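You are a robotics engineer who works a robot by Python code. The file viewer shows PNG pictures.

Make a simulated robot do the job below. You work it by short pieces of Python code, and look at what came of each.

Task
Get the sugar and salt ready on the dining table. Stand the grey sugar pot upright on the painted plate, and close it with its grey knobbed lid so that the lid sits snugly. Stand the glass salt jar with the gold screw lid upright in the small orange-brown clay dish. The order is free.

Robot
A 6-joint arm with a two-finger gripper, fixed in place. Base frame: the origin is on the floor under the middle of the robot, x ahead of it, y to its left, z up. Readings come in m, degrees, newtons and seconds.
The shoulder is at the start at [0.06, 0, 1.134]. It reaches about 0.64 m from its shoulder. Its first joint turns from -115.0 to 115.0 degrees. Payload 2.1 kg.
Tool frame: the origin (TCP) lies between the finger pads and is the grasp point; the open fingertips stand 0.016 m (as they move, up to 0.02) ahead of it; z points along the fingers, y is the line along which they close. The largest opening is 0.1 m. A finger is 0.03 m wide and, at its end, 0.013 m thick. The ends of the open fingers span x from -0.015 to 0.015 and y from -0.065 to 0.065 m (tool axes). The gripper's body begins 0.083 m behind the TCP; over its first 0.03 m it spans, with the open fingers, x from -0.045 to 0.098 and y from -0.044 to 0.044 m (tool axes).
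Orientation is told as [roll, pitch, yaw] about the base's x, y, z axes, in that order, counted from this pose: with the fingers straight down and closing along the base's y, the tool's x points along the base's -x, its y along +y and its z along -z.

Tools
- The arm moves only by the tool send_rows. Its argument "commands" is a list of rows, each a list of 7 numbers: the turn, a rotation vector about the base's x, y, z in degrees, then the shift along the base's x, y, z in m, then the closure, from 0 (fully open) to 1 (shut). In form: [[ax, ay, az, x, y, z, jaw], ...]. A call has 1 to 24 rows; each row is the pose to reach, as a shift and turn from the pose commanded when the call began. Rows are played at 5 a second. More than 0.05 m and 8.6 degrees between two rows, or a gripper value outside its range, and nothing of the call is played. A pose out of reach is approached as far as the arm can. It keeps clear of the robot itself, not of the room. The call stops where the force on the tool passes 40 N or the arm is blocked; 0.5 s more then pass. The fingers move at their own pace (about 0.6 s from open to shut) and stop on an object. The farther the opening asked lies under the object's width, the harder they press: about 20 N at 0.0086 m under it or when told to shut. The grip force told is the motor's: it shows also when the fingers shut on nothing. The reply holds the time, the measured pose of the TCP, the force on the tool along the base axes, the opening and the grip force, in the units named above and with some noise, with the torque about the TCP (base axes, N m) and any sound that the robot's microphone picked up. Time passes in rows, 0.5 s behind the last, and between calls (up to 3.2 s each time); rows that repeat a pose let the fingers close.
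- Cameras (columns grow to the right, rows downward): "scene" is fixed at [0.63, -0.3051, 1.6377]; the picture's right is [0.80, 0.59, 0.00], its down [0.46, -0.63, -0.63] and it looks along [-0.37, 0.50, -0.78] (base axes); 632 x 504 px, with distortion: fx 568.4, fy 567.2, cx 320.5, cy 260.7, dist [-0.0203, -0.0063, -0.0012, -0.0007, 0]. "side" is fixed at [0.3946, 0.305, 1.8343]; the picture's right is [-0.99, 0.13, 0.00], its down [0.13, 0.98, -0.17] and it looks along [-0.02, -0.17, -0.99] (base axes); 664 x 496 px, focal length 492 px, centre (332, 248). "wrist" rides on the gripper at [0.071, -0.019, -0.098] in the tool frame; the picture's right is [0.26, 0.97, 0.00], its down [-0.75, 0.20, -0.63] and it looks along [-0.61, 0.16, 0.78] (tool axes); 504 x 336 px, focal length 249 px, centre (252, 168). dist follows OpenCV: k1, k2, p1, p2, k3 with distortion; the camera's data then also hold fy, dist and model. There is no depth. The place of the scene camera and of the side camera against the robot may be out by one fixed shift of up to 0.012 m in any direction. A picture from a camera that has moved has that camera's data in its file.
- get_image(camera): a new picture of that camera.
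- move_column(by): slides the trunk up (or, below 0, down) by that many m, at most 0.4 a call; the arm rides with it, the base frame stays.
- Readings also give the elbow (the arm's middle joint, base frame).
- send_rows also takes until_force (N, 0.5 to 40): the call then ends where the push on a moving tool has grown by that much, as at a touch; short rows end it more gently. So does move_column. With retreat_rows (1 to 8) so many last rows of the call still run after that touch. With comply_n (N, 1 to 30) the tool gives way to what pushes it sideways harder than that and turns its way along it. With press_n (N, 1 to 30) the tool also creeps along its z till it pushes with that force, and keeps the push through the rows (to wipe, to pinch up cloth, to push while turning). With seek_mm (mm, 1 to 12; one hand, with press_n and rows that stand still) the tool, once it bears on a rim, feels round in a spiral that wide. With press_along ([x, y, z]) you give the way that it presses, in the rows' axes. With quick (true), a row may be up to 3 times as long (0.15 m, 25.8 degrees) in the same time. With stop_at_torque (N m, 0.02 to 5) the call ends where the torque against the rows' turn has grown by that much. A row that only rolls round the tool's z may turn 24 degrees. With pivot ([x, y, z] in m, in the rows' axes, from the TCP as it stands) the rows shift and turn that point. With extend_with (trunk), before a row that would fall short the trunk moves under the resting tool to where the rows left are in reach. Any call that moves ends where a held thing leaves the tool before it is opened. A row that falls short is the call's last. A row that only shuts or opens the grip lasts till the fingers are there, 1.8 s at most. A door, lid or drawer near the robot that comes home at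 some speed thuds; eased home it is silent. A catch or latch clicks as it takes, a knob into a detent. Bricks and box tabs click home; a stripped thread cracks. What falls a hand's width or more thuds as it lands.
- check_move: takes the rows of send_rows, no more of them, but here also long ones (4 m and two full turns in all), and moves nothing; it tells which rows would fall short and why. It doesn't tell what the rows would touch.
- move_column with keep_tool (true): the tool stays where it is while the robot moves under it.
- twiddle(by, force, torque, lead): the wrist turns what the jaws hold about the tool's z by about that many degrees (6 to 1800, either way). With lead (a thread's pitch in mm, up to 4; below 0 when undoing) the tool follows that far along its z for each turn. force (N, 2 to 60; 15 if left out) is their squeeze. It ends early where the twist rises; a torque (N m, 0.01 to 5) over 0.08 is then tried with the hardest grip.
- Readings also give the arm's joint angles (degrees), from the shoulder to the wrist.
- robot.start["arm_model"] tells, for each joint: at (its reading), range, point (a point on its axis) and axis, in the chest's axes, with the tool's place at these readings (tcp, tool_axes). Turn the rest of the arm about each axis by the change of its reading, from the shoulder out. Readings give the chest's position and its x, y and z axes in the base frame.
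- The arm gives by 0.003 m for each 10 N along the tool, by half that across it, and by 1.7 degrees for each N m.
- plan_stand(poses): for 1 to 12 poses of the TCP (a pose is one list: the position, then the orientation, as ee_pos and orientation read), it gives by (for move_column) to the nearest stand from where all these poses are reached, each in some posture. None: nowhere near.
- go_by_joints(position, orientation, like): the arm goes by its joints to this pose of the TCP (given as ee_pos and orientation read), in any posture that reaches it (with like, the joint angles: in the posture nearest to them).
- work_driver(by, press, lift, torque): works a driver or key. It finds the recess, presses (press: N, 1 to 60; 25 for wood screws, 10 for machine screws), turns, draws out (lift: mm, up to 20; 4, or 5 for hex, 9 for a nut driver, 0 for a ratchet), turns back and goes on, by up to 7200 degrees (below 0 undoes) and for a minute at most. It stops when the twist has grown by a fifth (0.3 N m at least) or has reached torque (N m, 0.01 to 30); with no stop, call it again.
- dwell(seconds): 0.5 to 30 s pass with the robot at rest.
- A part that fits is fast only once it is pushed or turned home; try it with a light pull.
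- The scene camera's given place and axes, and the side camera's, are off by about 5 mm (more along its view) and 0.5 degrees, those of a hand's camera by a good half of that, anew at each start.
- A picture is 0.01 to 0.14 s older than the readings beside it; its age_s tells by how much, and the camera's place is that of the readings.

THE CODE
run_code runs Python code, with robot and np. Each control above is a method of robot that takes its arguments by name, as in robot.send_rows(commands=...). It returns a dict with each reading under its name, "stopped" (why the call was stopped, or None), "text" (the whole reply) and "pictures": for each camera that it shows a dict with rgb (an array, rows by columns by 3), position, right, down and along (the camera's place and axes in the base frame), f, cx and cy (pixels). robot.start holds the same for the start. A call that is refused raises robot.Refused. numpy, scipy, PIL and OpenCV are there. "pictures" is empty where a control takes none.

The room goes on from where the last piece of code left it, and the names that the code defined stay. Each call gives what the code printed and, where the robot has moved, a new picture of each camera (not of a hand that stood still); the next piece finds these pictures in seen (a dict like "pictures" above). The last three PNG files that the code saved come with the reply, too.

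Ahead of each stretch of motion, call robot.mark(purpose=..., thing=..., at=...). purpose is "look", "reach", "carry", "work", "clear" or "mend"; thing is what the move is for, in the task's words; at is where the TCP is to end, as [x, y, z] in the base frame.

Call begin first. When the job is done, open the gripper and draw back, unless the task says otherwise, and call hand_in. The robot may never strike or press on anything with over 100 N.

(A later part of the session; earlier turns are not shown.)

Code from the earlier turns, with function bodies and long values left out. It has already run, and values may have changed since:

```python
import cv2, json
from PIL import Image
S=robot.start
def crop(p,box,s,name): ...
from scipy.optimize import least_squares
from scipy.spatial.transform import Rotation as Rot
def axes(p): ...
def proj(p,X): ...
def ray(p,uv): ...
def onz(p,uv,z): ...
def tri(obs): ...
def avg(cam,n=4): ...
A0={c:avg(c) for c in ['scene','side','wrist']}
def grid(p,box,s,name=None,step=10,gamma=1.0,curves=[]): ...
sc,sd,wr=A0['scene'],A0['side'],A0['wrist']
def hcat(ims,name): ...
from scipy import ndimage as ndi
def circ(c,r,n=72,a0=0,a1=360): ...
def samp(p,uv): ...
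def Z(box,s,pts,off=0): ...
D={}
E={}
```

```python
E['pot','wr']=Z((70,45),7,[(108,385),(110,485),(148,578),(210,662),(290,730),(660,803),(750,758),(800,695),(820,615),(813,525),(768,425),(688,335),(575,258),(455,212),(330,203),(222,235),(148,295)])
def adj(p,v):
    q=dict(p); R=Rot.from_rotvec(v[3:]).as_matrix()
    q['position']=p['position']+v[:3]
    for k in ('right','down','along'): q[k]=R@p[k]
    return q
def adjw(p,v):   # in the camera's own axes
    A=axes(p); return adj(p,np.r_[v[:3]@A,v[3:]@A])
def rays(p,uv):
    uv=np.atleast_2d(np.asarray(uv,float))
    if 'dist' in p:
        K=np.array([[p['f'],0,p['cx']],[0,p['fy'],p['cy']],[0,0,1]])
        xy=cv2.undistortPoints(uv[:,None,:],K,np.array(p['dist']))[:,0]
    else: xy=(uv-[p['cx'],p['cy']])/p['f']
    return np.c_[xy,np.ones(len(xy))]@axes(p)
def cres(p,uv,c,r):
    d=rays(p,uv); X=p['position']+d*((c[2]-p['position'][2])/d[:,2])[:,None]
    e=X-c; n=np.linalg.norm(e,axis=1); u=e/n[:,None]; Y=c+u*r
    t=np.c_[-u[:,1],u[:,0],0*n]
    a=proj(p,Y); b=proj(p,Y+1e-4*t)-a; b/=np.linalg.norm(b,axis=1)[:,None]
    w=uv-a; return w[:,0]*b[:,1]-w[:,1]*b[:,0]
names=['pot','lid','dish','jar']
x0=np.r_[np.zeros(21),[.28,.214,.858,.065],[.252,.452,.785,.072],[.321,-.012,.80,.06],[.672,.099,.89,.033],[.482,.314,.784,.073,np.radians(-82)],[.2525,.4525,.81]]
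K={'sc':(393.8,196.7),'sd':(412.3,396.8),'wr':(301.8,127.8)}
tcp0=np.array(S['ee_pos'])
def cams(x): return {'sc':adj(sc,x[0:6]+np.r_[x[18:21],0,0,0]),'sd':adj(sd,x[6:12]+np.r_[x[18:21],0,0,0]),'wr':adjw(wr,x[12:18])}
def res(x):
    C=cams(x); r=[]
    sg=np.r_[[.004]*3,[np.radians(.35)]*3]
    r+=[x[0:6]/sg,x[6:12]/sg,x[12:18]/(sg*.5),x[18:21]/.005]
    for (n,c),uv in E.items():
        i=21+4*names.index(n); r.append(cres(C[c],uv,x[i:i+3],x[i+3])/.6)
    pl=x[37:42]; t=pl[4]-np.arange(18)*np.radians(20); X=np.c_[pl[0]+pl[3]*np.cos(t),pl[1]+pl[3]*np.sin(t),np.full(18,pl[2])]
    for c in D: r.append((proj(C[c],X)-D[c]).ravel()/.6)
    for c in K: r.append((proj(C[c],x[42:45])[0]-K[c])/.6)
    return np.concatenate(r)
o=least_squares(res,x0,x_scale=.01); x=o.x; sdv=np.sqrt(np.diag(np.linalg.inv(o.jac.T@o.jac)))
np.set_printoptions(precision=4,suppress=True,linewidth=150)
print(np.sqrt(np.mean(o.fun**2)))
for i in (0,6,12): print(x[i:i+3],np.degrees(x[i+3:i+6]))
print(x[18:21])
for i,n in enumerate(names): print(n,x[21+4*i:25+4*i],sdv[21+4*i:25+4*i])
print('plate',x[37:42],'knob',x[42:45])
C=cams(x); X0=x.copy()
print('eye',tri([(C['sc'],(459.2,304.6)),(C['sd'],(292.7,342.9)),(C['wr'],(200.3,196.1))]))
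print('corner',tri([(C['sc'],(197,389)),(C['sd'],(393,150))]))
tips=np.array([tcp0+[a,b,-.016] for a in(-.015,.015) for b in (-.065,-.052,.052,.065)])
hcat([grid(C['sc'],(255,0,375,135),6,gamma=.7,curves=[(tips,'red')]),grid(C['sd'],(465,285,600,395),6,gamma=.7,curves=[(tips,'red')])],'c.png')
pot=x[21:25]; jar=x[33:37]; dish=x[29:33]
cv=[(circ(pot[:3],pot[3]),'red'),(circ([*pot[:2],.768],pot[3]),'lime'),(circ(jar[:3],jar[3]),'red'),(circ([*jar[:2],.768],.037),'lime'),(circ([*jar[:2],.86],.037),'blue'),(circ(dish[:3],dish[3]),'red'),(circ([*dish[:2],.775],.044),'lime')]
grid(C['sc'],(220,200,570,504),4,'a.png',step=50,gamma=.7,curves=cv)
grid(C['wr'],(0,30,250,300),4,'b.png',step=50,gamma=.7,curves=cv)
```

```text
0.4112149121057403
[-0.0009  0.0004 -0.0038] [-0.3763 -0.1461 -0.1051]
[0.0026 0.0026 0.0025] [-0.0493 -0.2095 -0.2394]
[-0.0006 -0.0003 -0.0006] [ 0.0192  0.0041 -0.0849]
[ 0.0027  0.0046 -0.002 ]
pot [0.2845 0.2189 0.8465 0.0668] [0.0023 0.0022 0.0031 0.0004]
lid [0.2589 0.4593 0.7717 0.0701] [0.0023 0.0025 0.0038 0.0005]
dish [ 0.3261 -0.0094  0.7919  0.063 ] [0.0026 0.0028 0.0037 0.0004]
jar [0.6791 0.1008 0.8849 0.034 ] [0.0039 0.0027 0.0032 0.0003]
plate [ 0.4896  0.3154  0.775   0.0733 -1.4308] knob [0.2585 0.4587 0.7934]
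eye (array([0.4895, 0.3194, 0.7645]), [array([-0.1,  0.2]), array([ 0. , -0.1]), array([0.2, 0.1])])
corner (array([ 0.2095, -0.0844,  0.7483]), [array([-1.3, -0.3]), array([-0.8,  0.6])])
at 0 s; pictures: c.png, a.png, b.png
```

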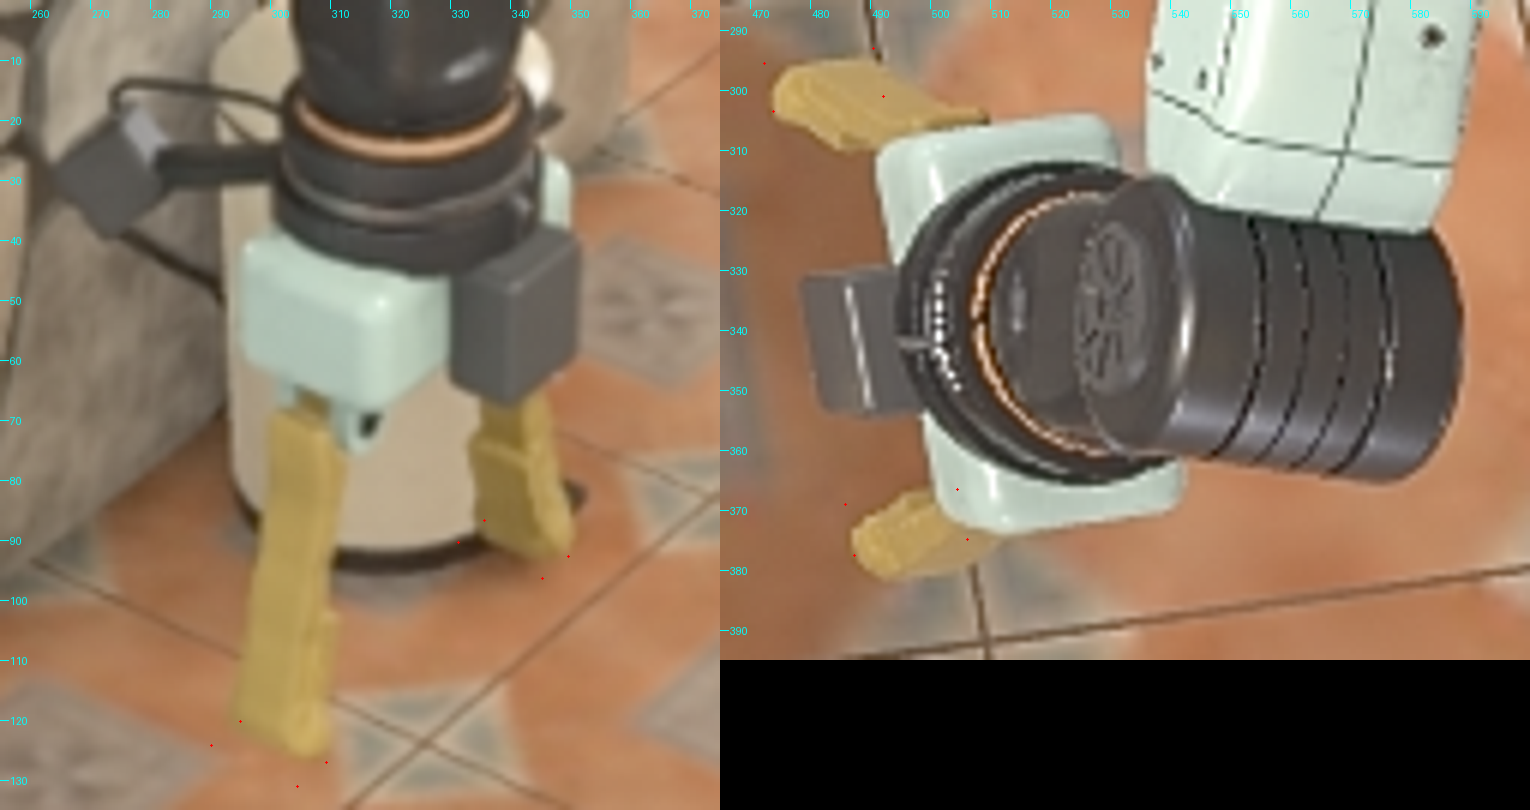

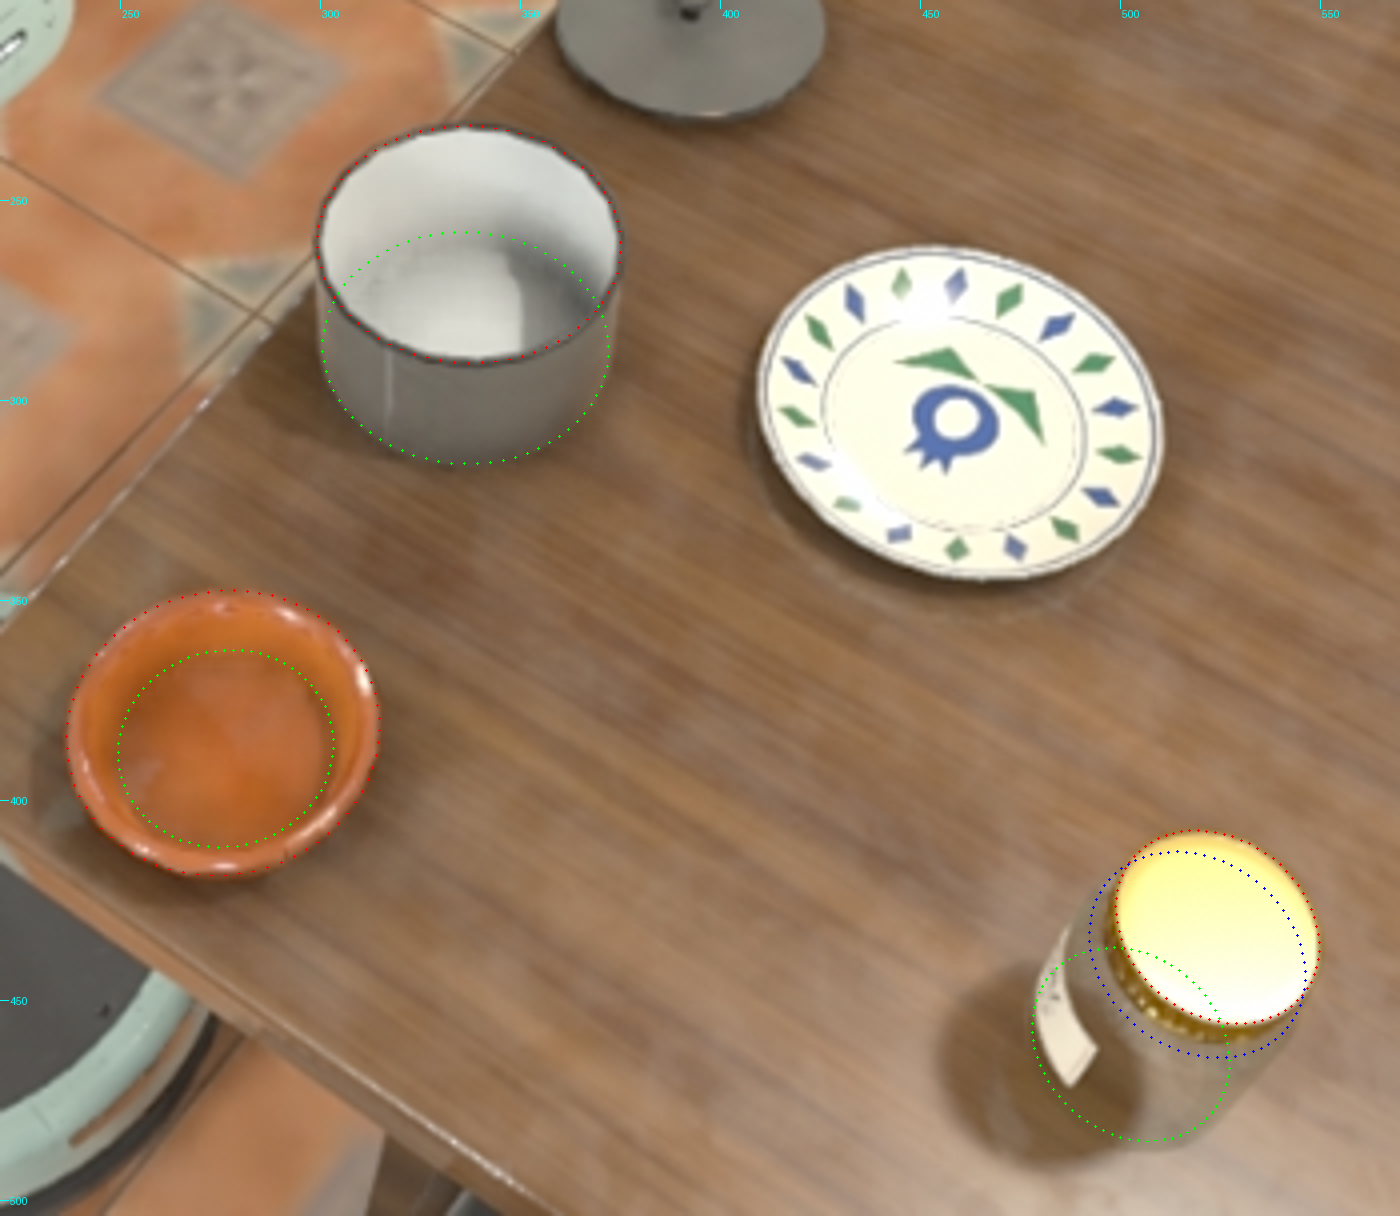

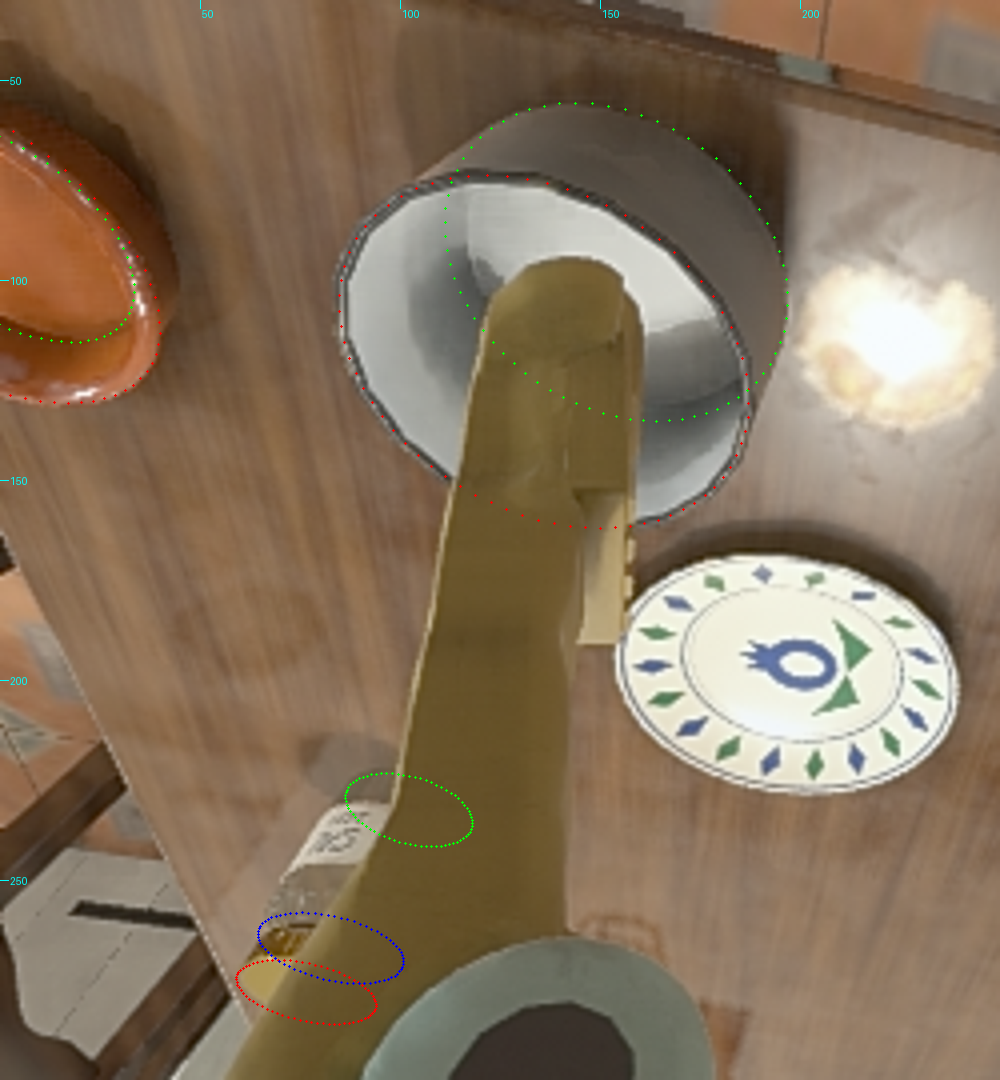

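```python
R0=np.diag([-1.,1,-1])
def Rof(rpy): return Rot.from_euler('xyz',rpy,degrees=True).as_matrix()@R0
def rpy(R): return Rot.from_matrix(R@R0).as_euler('xyz',degrees=True)
Rs=Rof(S['orientation'])
def T2B(pts,p,R): return p+np.asarray(pts)@R.T
def rect(y,x0,x1,z0,z1,n=12):
    t=np.linspace(0,1,n); o=[]
    for a,b in [((x0,z0),(x1,z0)),((x1,z0),(x1,z1)),((x1,z1),(x0,z1)),((x0,z1),(x0,z0))]:
        o+=[(a[0]+(b[0]-a[0])*s,y,a[1]+(b[1]-a[1])*s) for s in t]
    return np.array(o)
cv=[(T2B(rect(s*.05,-.012,.012,-.016,.016),tcp0,Rs),'red') for s in (-1,1)]
hcat([grid(C['wr'],(90,80,190,230),6,gamma=.7,curves=cv),grid(C['wr'],(315,135,415,285),6,gamma=.7,curves=cv)],'a.png')
grid(C['sc'],(0,60,260,320),4,'b.png',step=20)
grid(C['sd'],(390,50,630,290),4,'c.png',step=20)
AM=S['arm_model']; q0=np.array(AM['at']); PT=np.array(AM['point']); AX=np.array(AM['axis']); RG=np.array(AM['range'])
J=[0,1,3,4,5,6]
def fk(q,h):
    R=np.eye(3); t=np.zeros(3); pts=[]
    for j in range(7):
        pts.append(R@PT[j]+t)
        if j==2: continue
        Rj=Rot.from_rotvec(AX[j]/np.linalg.norm(AX[j])*np.radians(q[j]-q0[j])).as_matrix()
        t=t+R@(PT[j]-Rj@PT[j]); R=R@Rj
    o=np.array([.0005,.0015,h])
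    return R@np.array(AM['tcp'])+t+o,R@np.array(AM['tool_axes']).T,np.array(pts)+o
for e in (2,10,15,20,30,40,60,100,147):
    q=q0.copy(); q[3]=e; _,_,pp=fk(q,1.1336); print(e,np.linalg.norm(pp[5]-pp[1]))
def ik(p,R,h,qi):
    def f(v):
        q=np.zeros(7); q[J]=v; a,b,_=fk(q,h)
        return np.r_[(a-p)*1000,np.degrees(Rot.from_matrix(b@R.T).as_rotvec())*3]
    o=least_squares(f,np.clip(np.array(qi)[J],RG[J,0]+.01,RG[J,1]-.01),bounds=(RG[J,0],RG[J,1])); q=np.zeros(7); q[J]=o.x
    return q,np.linalg.norm(o.fun)
```

```text
2 0.42099673968957346
10 0.4236526206409388
15 0.42426647061501666
20 0.42407396100422456
30 0.4212728771654644
40 0.4152707886858002
60 0.3938713826854762
100 0.31626690796075885
147 0.17763529327784164
at 0 s; pictures: a.png, b.png, c.png
```

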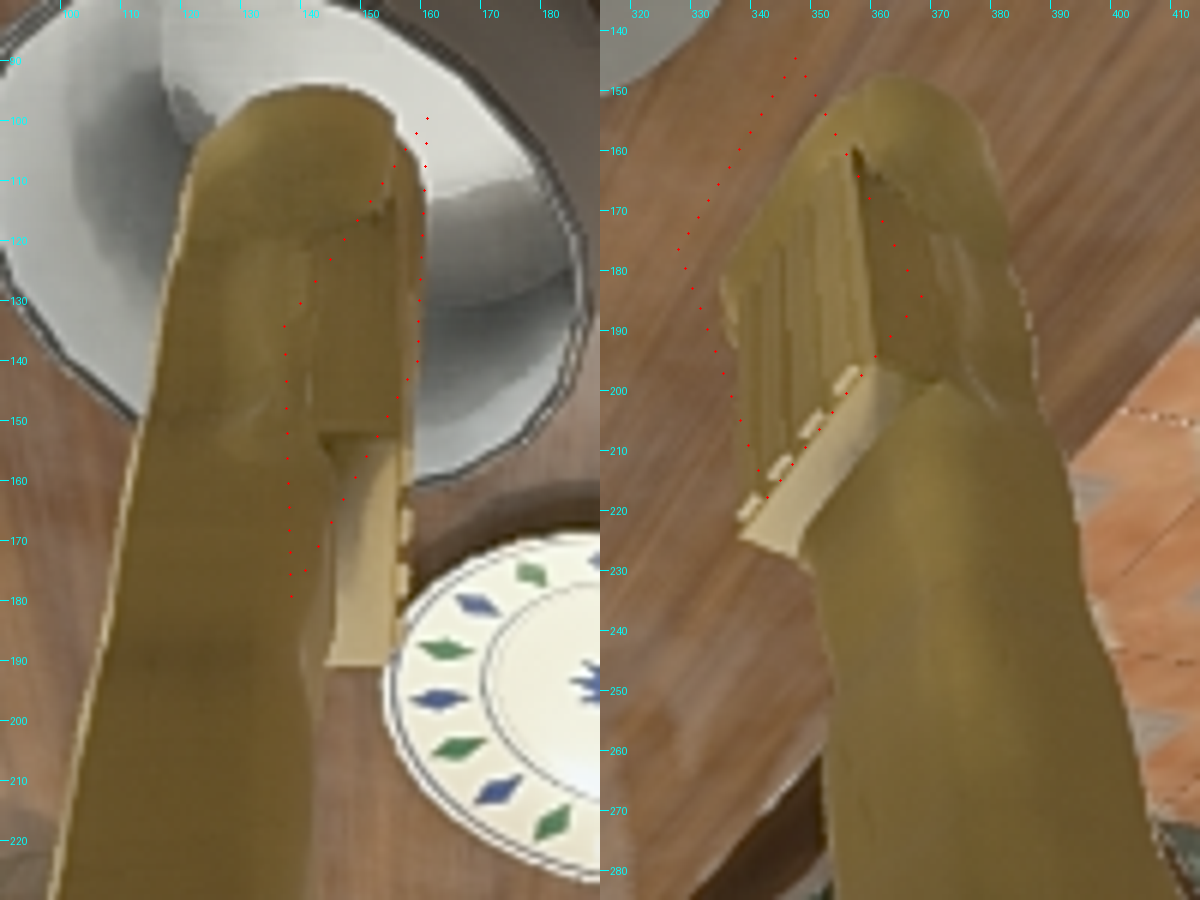

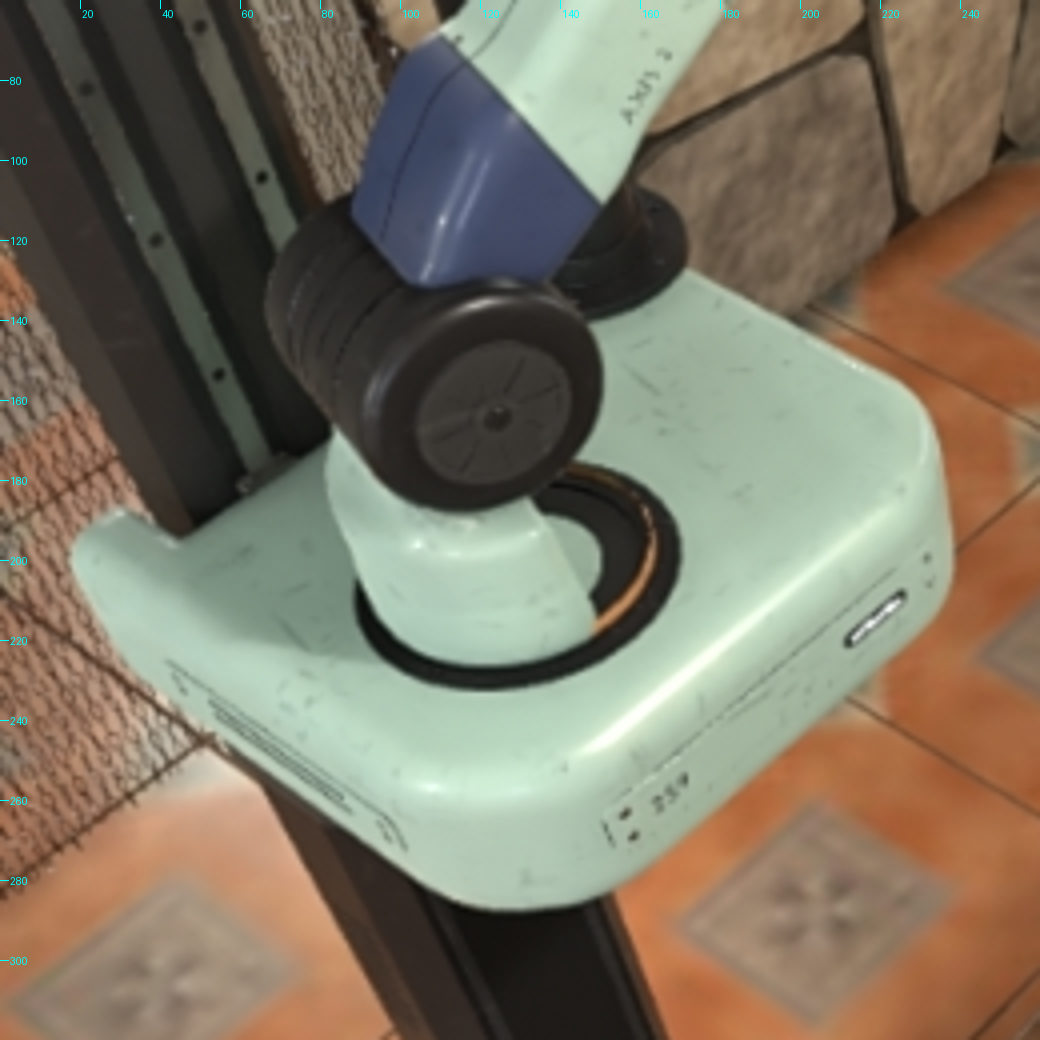

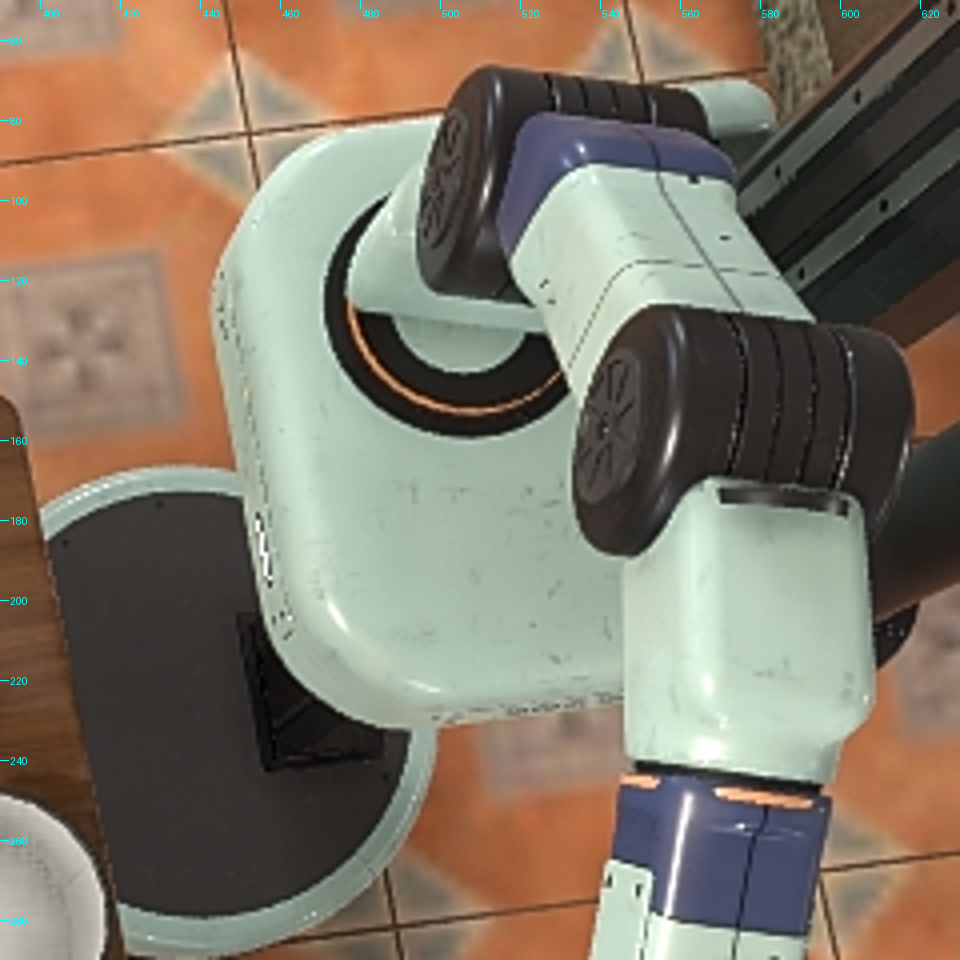

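```python
print('ring',tri([(C['sc'],(129.5,204)),(C['sd'],(506,125))]))
print('led',tri([(C['sc'],(219,214.7)),(C['sd'],(455.7,187.5))]))
print('chest left',onz(C['sd'],(520,228),.97))
for uv in [(412,240),(420,280),(437,370),(452,440)]: print('edge',onz(C['sd'],uv,.757))
def RT(tilt,yaw): return Rof([0,-tilt,yaw])
print(RT(30,0))
def u(a): return np.array([np.cos(np.radians(a)),np.sin(np.radians(a)),0])
pot0=np.array([.2845,.2189,.828]); pl=np.array([.4896,.3154,.836])
poses=[('hover',pot0+.0668*u(100)+[0,0,.065],30,10),('pot',pot0+.0668*u(100),30,10),('lift',pot0+.0668*u(100)+[0,0,.05],30,10),
('over plate',pl+.0668*u(150)+[0,0,.04],30,60),('plate',pl+.0668*u(150),30,60),('up',pl+.0668*u(150)+[0,0,.06]-.03*u(60),30,60),
('lid',np.array([.2587,.459,.80]),40,64),('over pot',np.array([.4896,.3154,.92]),40,36),('lid on',np.array([.4896,.3154,.885]),40,36),
('prejar',np.array([.679,.1008,.86])-.08*u(9.2),73,9.2),('jar',np.array([.679,.1008,.845])-.003*u(9.2),73,9.2),('jar up',np.array([.66,.098,.90]),73,9.2),
('mid',np.array([.5,.05,.91]),73,-15),('over dish',np.array([.326,-.009,.90]),73,-55),('dish',np.array([.326,-.009,.85]),73,-55),('out',np.array([.326,-.009,.93])-.04*u(-55),73,-55)]
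for h in (.975,):
    q=q0.copy()
    for n,p,t,y in poses:
        q,e=ik(p,RT(t,y),h,q); print(n,q.round(0),round(e,1),fk(q,h)[2][5])
print(robot.plan_stand(poses=[[*map(float,p),0,-t,y] for n,p,t,y in poses[:12]]))
print(robot.plan_stand(poses=[[*map(float,p),0,-t,y] for n,p,t,y in poses[9:]]))
```

```text
ring (array([0.0589, 0.001 , 1.0323]), [array([-1.1, -0.4]), array([-0.7,  0.6])])
led (array([0.1511, 0.0877, 0.9918]), [array([0.1, 0.1]), array([ 0.1, -0.1])])
chest left [0.0439 0.1718 0.97  ]
edge [0.1997 0.1317 0.757 ]
edge [0.1967 0.2223 0.757 ]
edge [0.1924 0.417  0.757 ]
edge [0.1856 0.5609 0.757 ]
[[-0.866  0.     0.5  ]
 [ 0.     1.     0.   ]
 [-0.5    0.    -0.866]]
hover [-69.  19.   0. 105. -37.  45.  82.] 0.0 [0.1646 0.2656 1.0835]
pot [-69.  29.   0. 111. -50.  34.  99.] 0.0 [0.1646 0.2656 1.0185]
lift [-69.  21.   0. 107. -39.  43.  86.] 0.0 [0.1646 0.2656 1.0685]
over plate [-39.  58.   0.  41.  13.  54. -26.] 0.0 [0.3767 0.2535 1.0665]
plate [-39.  60.   0.  48.  15.  45. -29.] 0.0 [0.3766 0.2535 1.0265]
up [-37.  44.   0.  61.  15.  48. -31.] 0.0 [0.3616 0.2275 1.0865]
lid [-68.  52.   0.  81. -20.   7.  22.] 0.0 [0.1967 0.3318 0.9685]
over pot [-36.  50.   0.  50.  -0.  40.   0.] 0.0 [0.3751 0.2323 1.0885]
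lid on [-36.  51.   0.  57.  -0.  32.   1.] 0.0 [0.3751 0.2323 1.0535]
prejar [ -9.  56.   0.  90.  -0. -39.   0.] 0.0 [0.3923 0.0544 0.9242]
jar [ -9.  82.   0.  36.  -0. -11.   0.] 0.0 [0.4683 0.0667 0.9092]
jar up [ -9.  64.   0.  58.  -0. -15.   0.] 0.0 [0.4523 0.0644 0.9642]
mid [-24.  33.   0. 122.  48. -54. -20.] 0.0 [0.2968 0.1045 0.9742]
over dish [-48.  30.   0. 135. 107. -77. -16.] 0.0 [0.2054 0.1634 0.9642]
dish [-48.  43.   0. 132. 105. -74.  -5.] 0.0 [0.2053 0.1634 0.9142]
out [-58.  24.   0. 130. 118. -84. -24.] 0.0 [0.1824 0.1962 0.9942]
{'stopped': None, 'text': 'by: None', 'by': None, 'pictures': {}}
{'stopped': None, 'text': 'by: None', 'by': None, 'pictures': {}}
at 0 s; pictures: scene, wrist, side
```

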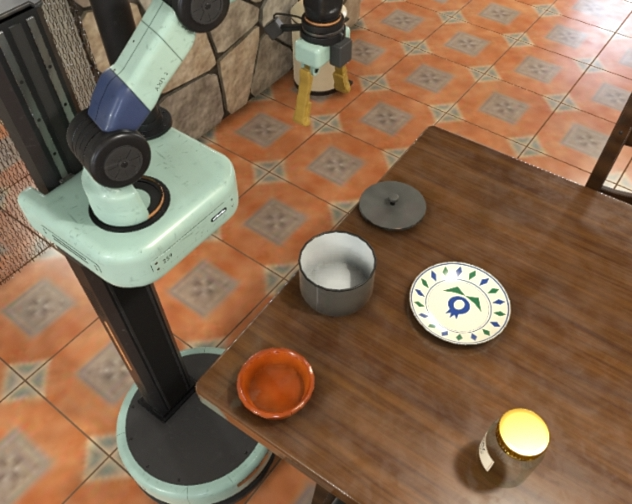

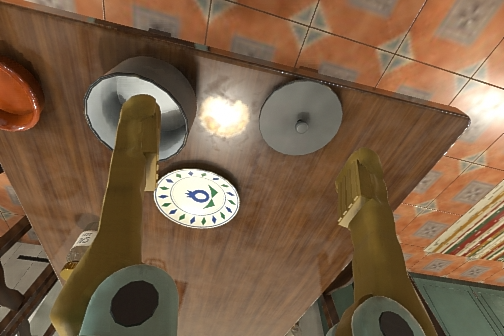

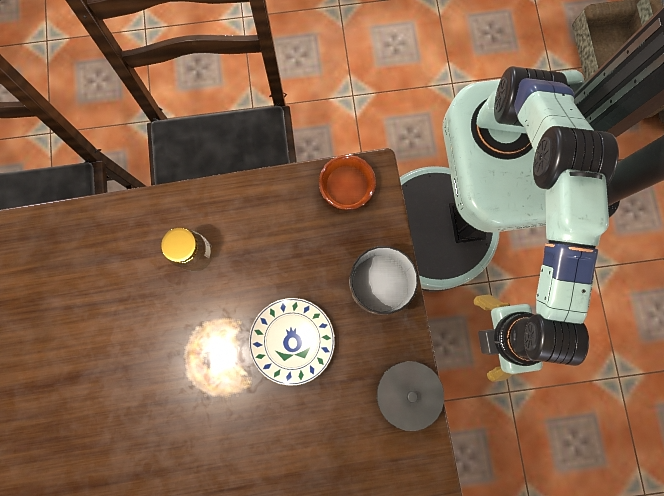

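```python
for n,p,t,y in poses:
    print(n,robot.plan_stand(poses=[[*map(float,p),0,-t,y]])['text'])
print(robot.plan_stand(poses=[[*map(float,p),0,-t,y] for n,p,t,y in poses[:9]])['text'])
for t in (70,73,76,80,85,90):
    print(t,[robot.plan_stand(poses=[[*map(float,np.array([.679,.1008,.845])-b*u(9.2)),0,-t,9.2]])['by'] for b in (0,.005,.01,.02,.03)])
```

```text
hover by: 0.0
pot by: 0.0
lift by: 0.0
over plate by: None
plate by: None
up by: 0.0
lid by: -0.2
over pot by: 0.0
lid on by: -0.1
prejar by: -0.2
jar by: None
jar up by: -0.2
mid by: 0.0
over dish by: 0.0
dish by: 0.0
out by: 0.0
by: None
70 [None, None, None, -0.2, -0.2]
73 [None, None, None, -0.2, -0.2]
76 [None, None, None, -0.2, -0.2]
80 [None, None, None, -0.2, -0.2]
85 [None, None, -0.3, -0.3, -0.3]
90 [None, -0.3, -0.3, -0.3, -0.3]
at 0 s; pictures: scene, wrist, side
```

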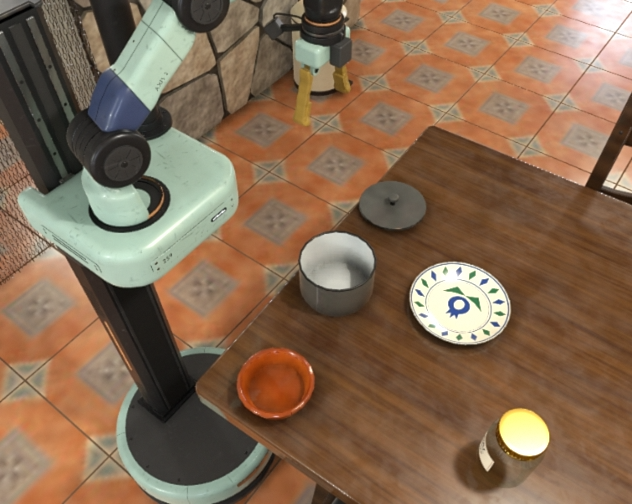

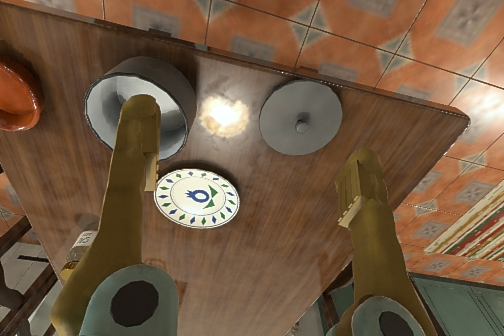

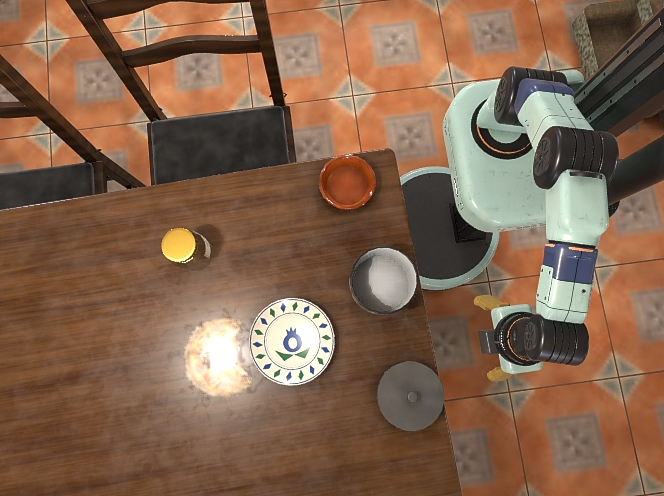

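```python
cmdP=tcp0.copy(); cmdR=Rs.copy()
def row(p,R,j): return [*map(float,np.degrees(Rot.from_matrix(R@cmdR.T).as_rotvec())),*map(float,np.asarray(p)-cmdP),float(j)]
dz=np.array([0,0,1.1336-.975])
print(robot.check_move(commands=[row(p+dz,RT(t,y),0) for n,p,t,y in poses])['text'])
for b in (-.01,-.005,0,.005):
    print(b,robot.check_move(commands=[row(poses[8][1]+dz,RT(40,36),0),row(np.array([.679,.1008,.845])+dz-b*u(9.2),RT(73,9.2),0)])['text'])
```

```text
would fall short: row 10, 11, 12, 13, 15 (row 10: the arm can't take that pose from this posture; short by 0.167 m and 28.0 degrees; another posture of the arm reaches the last pose; with extend_with the robot looks for a place from which the rows are in reach)
-0.01 would fall short: row 2 (row 2: the arm can't take that pose from this posture; short by 0.143 m and 22.0 degrees; no clear posture reaches the last pose from here; with extend_with the robot looks for a place from which the rows are in reach)
-0.005 would fall short: row 2 (row 2: the arm can't take that pose from this posture; short by 0.145 m and 22.0 degrees; the last pose is in reach with the trunk moved by -0.05 m; with extend_with the robot looks for a place from which the rows are in reach)
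0 would fall short: row 2 (row 2: the arm can't take that pose from this posture; short by 0.152 m and 23.0 degrees; another posture of the arm reaches the last pose; with extend_with the robot looks for a place from which the rows are in reach)
0.005 would fall short: row 2 (row 2: the arm can't take that pose from this posture; short by 0.152 m and 23.0 degrees; another posture of the arm reaches the last pose; with extend_with the robot looks for a place from which the rows are in reach)
at 0 s; pictures: scene, wrist, side
```

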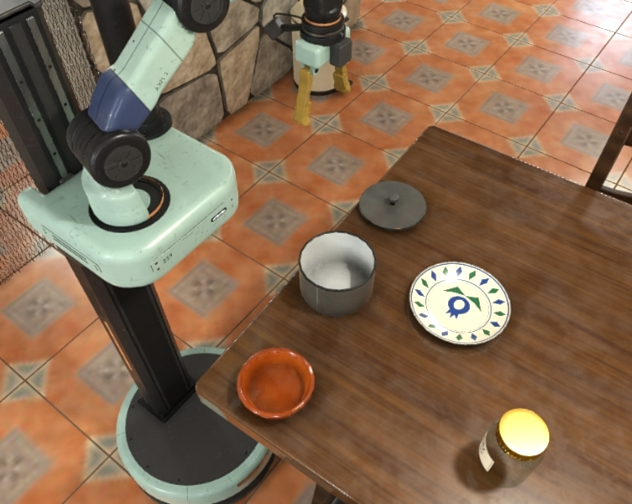

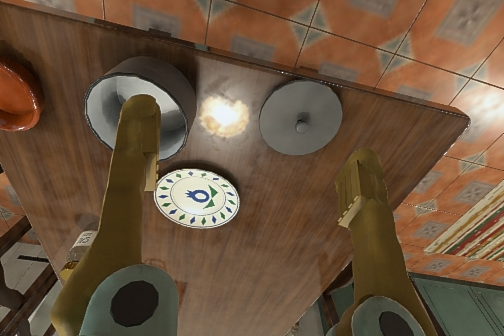

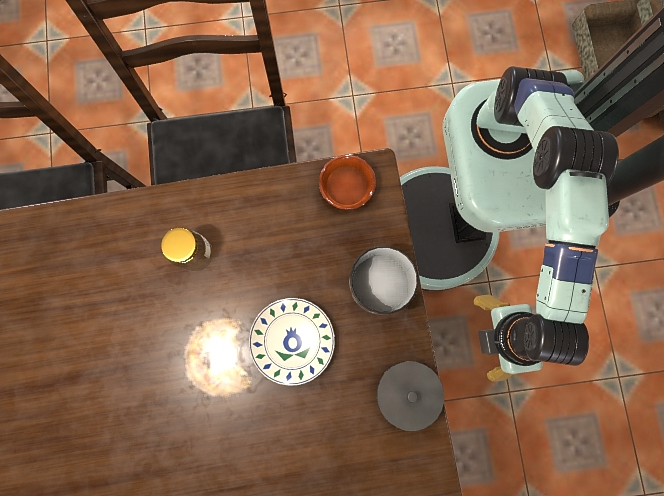

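```python
SH=np.array([.0605,.0012,0])
def polar(az,r,z,t): return SH+r*u(az)+[0,0,z],RT(t,az)
azp=np.degrees(np.arctan2(.3154-.0012,.4896-.0605)); rp=np.hypot(.3154-.0012,.4896-.0605)
azj=np.degrees(np.arctan2(.1008-.0012,.679-.0605)); rj=np.hypot(.1008-.0012,.679-.0605)
print(azp,rp,azj,rj)
for h in (.975,.96,.945):
  dz=np.array([0,0,1.1336-h])
  print(h,robot.check_move(commands=[row(p+dz,RT(t,y),0) for n,p,t,y in poses[:9]])['text'])
  for b in (-.005,0,.005):
    L=[polar(*((1-s)*np.array([azp,rp,.92,40])+s*np.array([azj,rj-.08,.86,74]))) for s in np.linspace(0,1,10)]+[polar(azj,rj-b,.845,74),polar(azj,rj-b-.01,.89,74)]+[(p,RT(74,y)) for n,p,t,y in poses[12:]]
    print(h,b,robot.check_move(commands=[row(p+dz,R,0) for p,R in L])['text'])
```

```text
36.212716510206924 0.5318349838060674 9.148075164380296 0.6264682035027795
0.975 every row is in reach
0.975 -0.005 would fall short: row 12, 13, 14, 15, 16 (row 12: joint 3 at its end (1 is at the shoulder); short by 0.032 m and 0.0 degrees; another posture of the arm reaches the last pose; with extend_with the robot looks for a place from which the rows are in reach)
0.975 0 every row is in reach
0.975 0.005 every row is in reach
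0.96 every row is in reach
0.96 -0.005 every row is in reach
0.96 0 every row is in reach
0.96 0.005 every row is in reach
0.945 every row is in reach
0.945 -0.005 every row is in reach
0.945 0 every row is in reach
0.945 0.005 every row is in reach
at 0 s; pictures: scene, wrist, side
```

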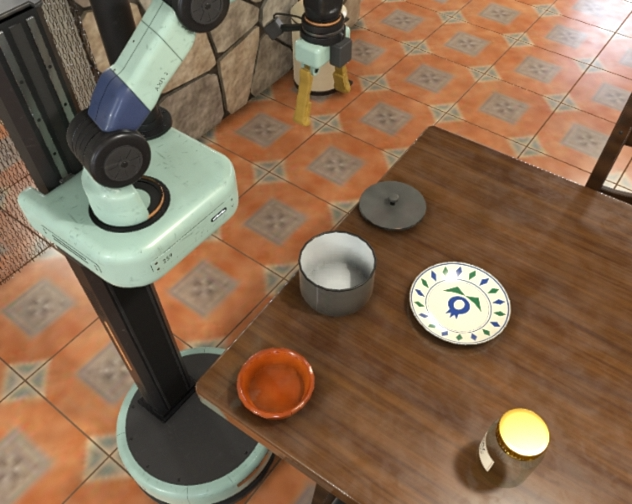

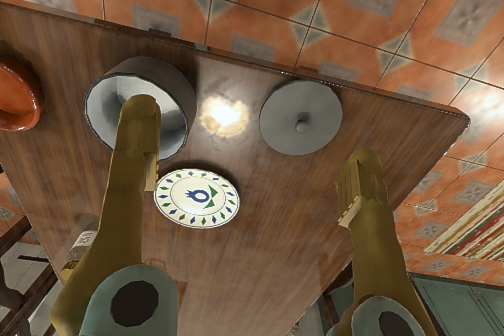

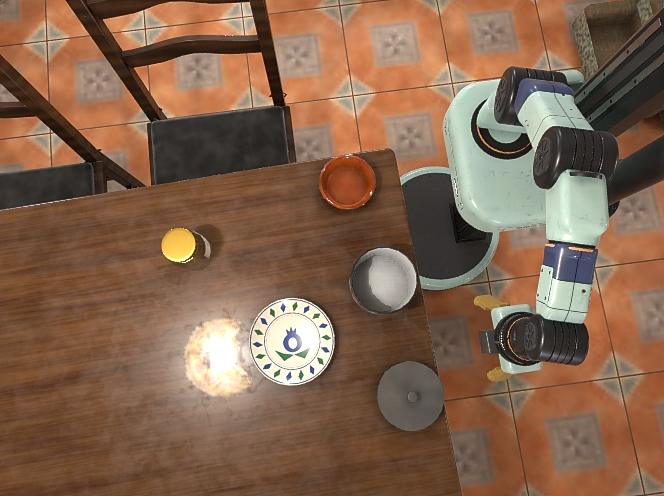

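```python
gp=pot0+.0668*u(100)
robot.mark(purpose='reach',thing='grey sugar pot',at=gp.tolist())
r=robot.move_column(by=-.172); print(r['text'])
cmdP=cmdP+[0,0,-.172]
W1=avg('wrist'); 
print(W1['position'])
xw=X0[12:18]
lid=X0[25:29]
cv=[(circ(pot[:3],pot[3]),'red'),(circ(lid[:3],lid[3]),'red'),(circ(X0[37:40],X0[40],18,np.degrees(X0[41]),np.degrees(X0[41])+360),'red'),(circ(X0[42:45],.0105,18),'red')]
grid(adjw(W1,xw),(0,100,504,336),3,'a.png',step=20,curves=cv)
```

```text
time_s: 2.7
ee_pos: [0.1546, 0.346, 0.8802]
orientation: [0.1, 0.2, 0.1]
ft_force: [-0.4, -0.3, -0.6]
wrist_torque: [0.02, 0.0, 0.01]
finger_gap: 0.1001
grip_force: 0.0
joint angles: [-74.8, 37.0, 0.0, 66.5, 0.1, 76.4, 74.7]
elbow: [0.1006, 0.1501, 1.1167]
trunk travel left (down, up): [-0.597, 0.393]
chest position: [-0.0002, 0.0004, 0.9621]
chest axes: [[1.0, 0.0, 0.0001], [0.0, 1.0, -0.0002], [-0.0001, 0.0002, 1.0]]
[0.0832 0.3273 0.9774]
at 3 s; pictures: scene, wrist, side, a.png
```

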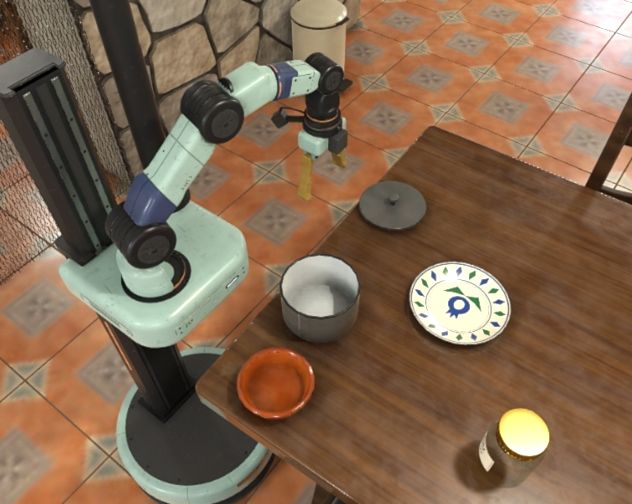

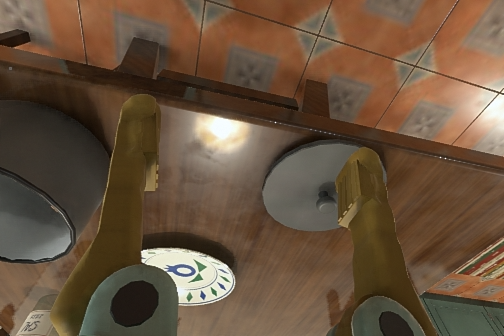

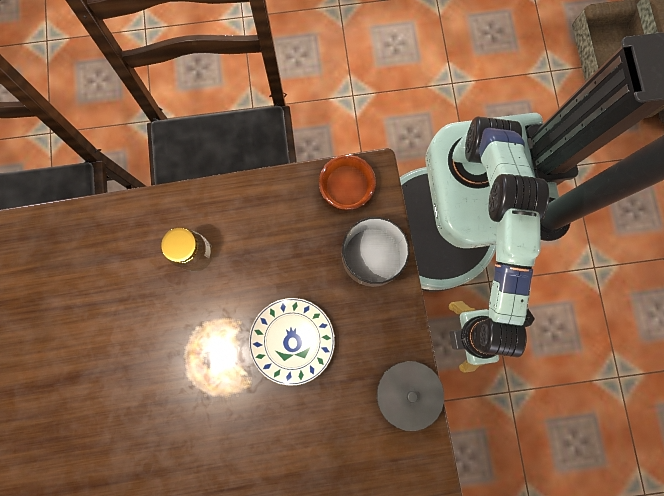

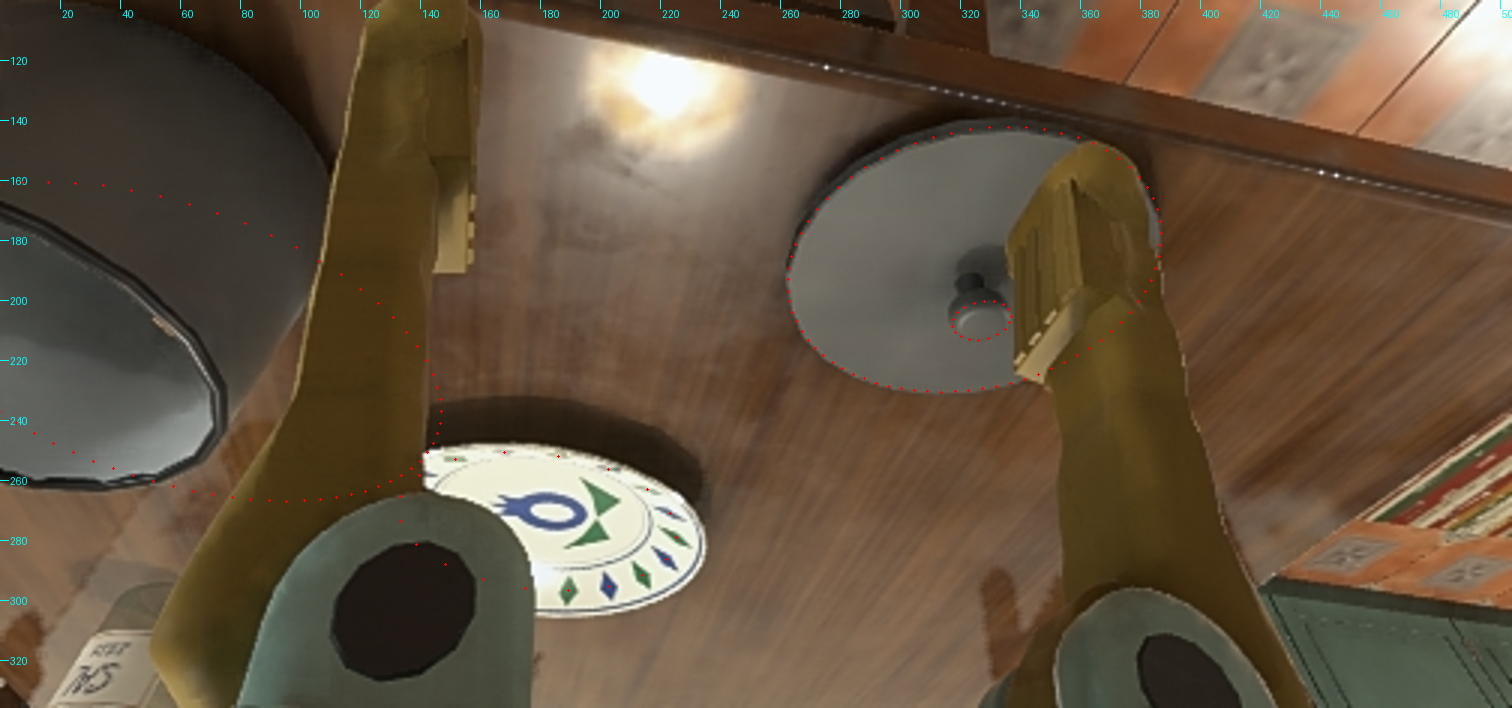

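```python
def fix(p,cam,x=None):
    x=X0 if x is None else x
    if cam=='scene': return adj(p,x[0:6]+np.r_[x[18:21],0,0,0])
    if cam=='side': return adj(p,x[6:12]+np.r_[x[18:21],0,0,0])
    return adjw(p,x[12:18])
A1={c:avg(c) for c in ['scene','side','wrist']}
B={c:fix(A1[c],c) for c in A1}
print(tri([(B['scene'],(320.5,286.5)),(B['side'],(376,250.5))]))
def edgepts(p,c,r,mode,w=3.,n=72,angs=None):
    Xc=circ(c,r,n); a=proj(p,Xc); b=proj(p,circ(c,r,n,.1,360.1))-a; b/=np.linalg.norm(b,axis=1)[:,None]
    nn=np.c_[b[:,1],-b[:,0]]; nn*=np.sign(((a-proj(p,c))*nn).sum(1))[:,None]
    s=np.arange(-w,w+.01,.1); uv=a[:,None]+nn[:,None]*s[None,:,None]
    I=samp(p,uv); L=I.mean(-1)
    if mode=='dark': k=L.argmin(1)
    elif mode=='fall': k=np.gradient(L,axis=1).argmin(1)
    elif mode=='rise': k=np.gradient(L,axis=1).argmax(1)
    elif mode=='blue': k=np.gradient(I[...,2],axis=1).argmin(1)
    else: k=np.linalg.norm(np.gradient(I,axis=1),axis=-1).argmax(1)
    H,W_=p['rgb'].shape[:2]
    o=uv[np.arange(n),k]; ok=(k>1)&(k<len(s)-2)&(o[:,0]>2)&(o[:,1]>2)&(o[:,0]<W_-2)&(o[:,1]<H-2)
    return o[ok]
def fitc(views,c0,mode,w=(3,2),fixr=None,fixz=None):
    v=np.array(c0,float)
    for ww in w:
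        pts=[edgepts(p,v[:3],v[3],mode,ww) for p in views]
        f=lambda v:np.concatenate([cres(p,q,v[:3],v[3]) for p,q in zip(views,pts)]+[[0 if fixr is None else (v[3]-fixr)*1e5,0 if fixz is None else (v[2]-fixz)*1e5]])
        o=least_squares(f,v,loss='soft_l1',f_scale=.3,x_scale=.001); v=o.x
    return v,pts,np.median(abs(o.fun))
c=tri([(B['scene'],(320.5,286.5)),(B['side'],(376,250.5))])[0]
pot1,pp1,e=fitc([B['scene'],B['side']],[*c,.0668],'dark'); print(pot1,e)
pot1,pp1,e=fitc([B['scene'],B['side'],B['wrist']],pot1,'dark'); print(pot1,e)
cv=[(circ(pot1[:3],pot1[3]),'red'),(circ(dish[:3],dish[3]),'lime')]
hcat([grid(B['scene'],(230,245,370,425),5,curves=cv),grid(B['side'],(310,145,420,295),5,curves=cv)],'a.png')
grid(B['wrist'],(255,130,395,240),8,'b.png',gamma=.7)
```

```text
(array([0.2922, 0.1576, 0.841 ]), [array([-0.3, -0. ]), array([-0.2,  0.1])])
[0.2924 0.1571 0.8462 0.0674] 0.20622703903482104
[0.2919 0.1574 0.8448 0.0675] 0.308079645102613
at 3 s; pictures: a.png, b.png
```

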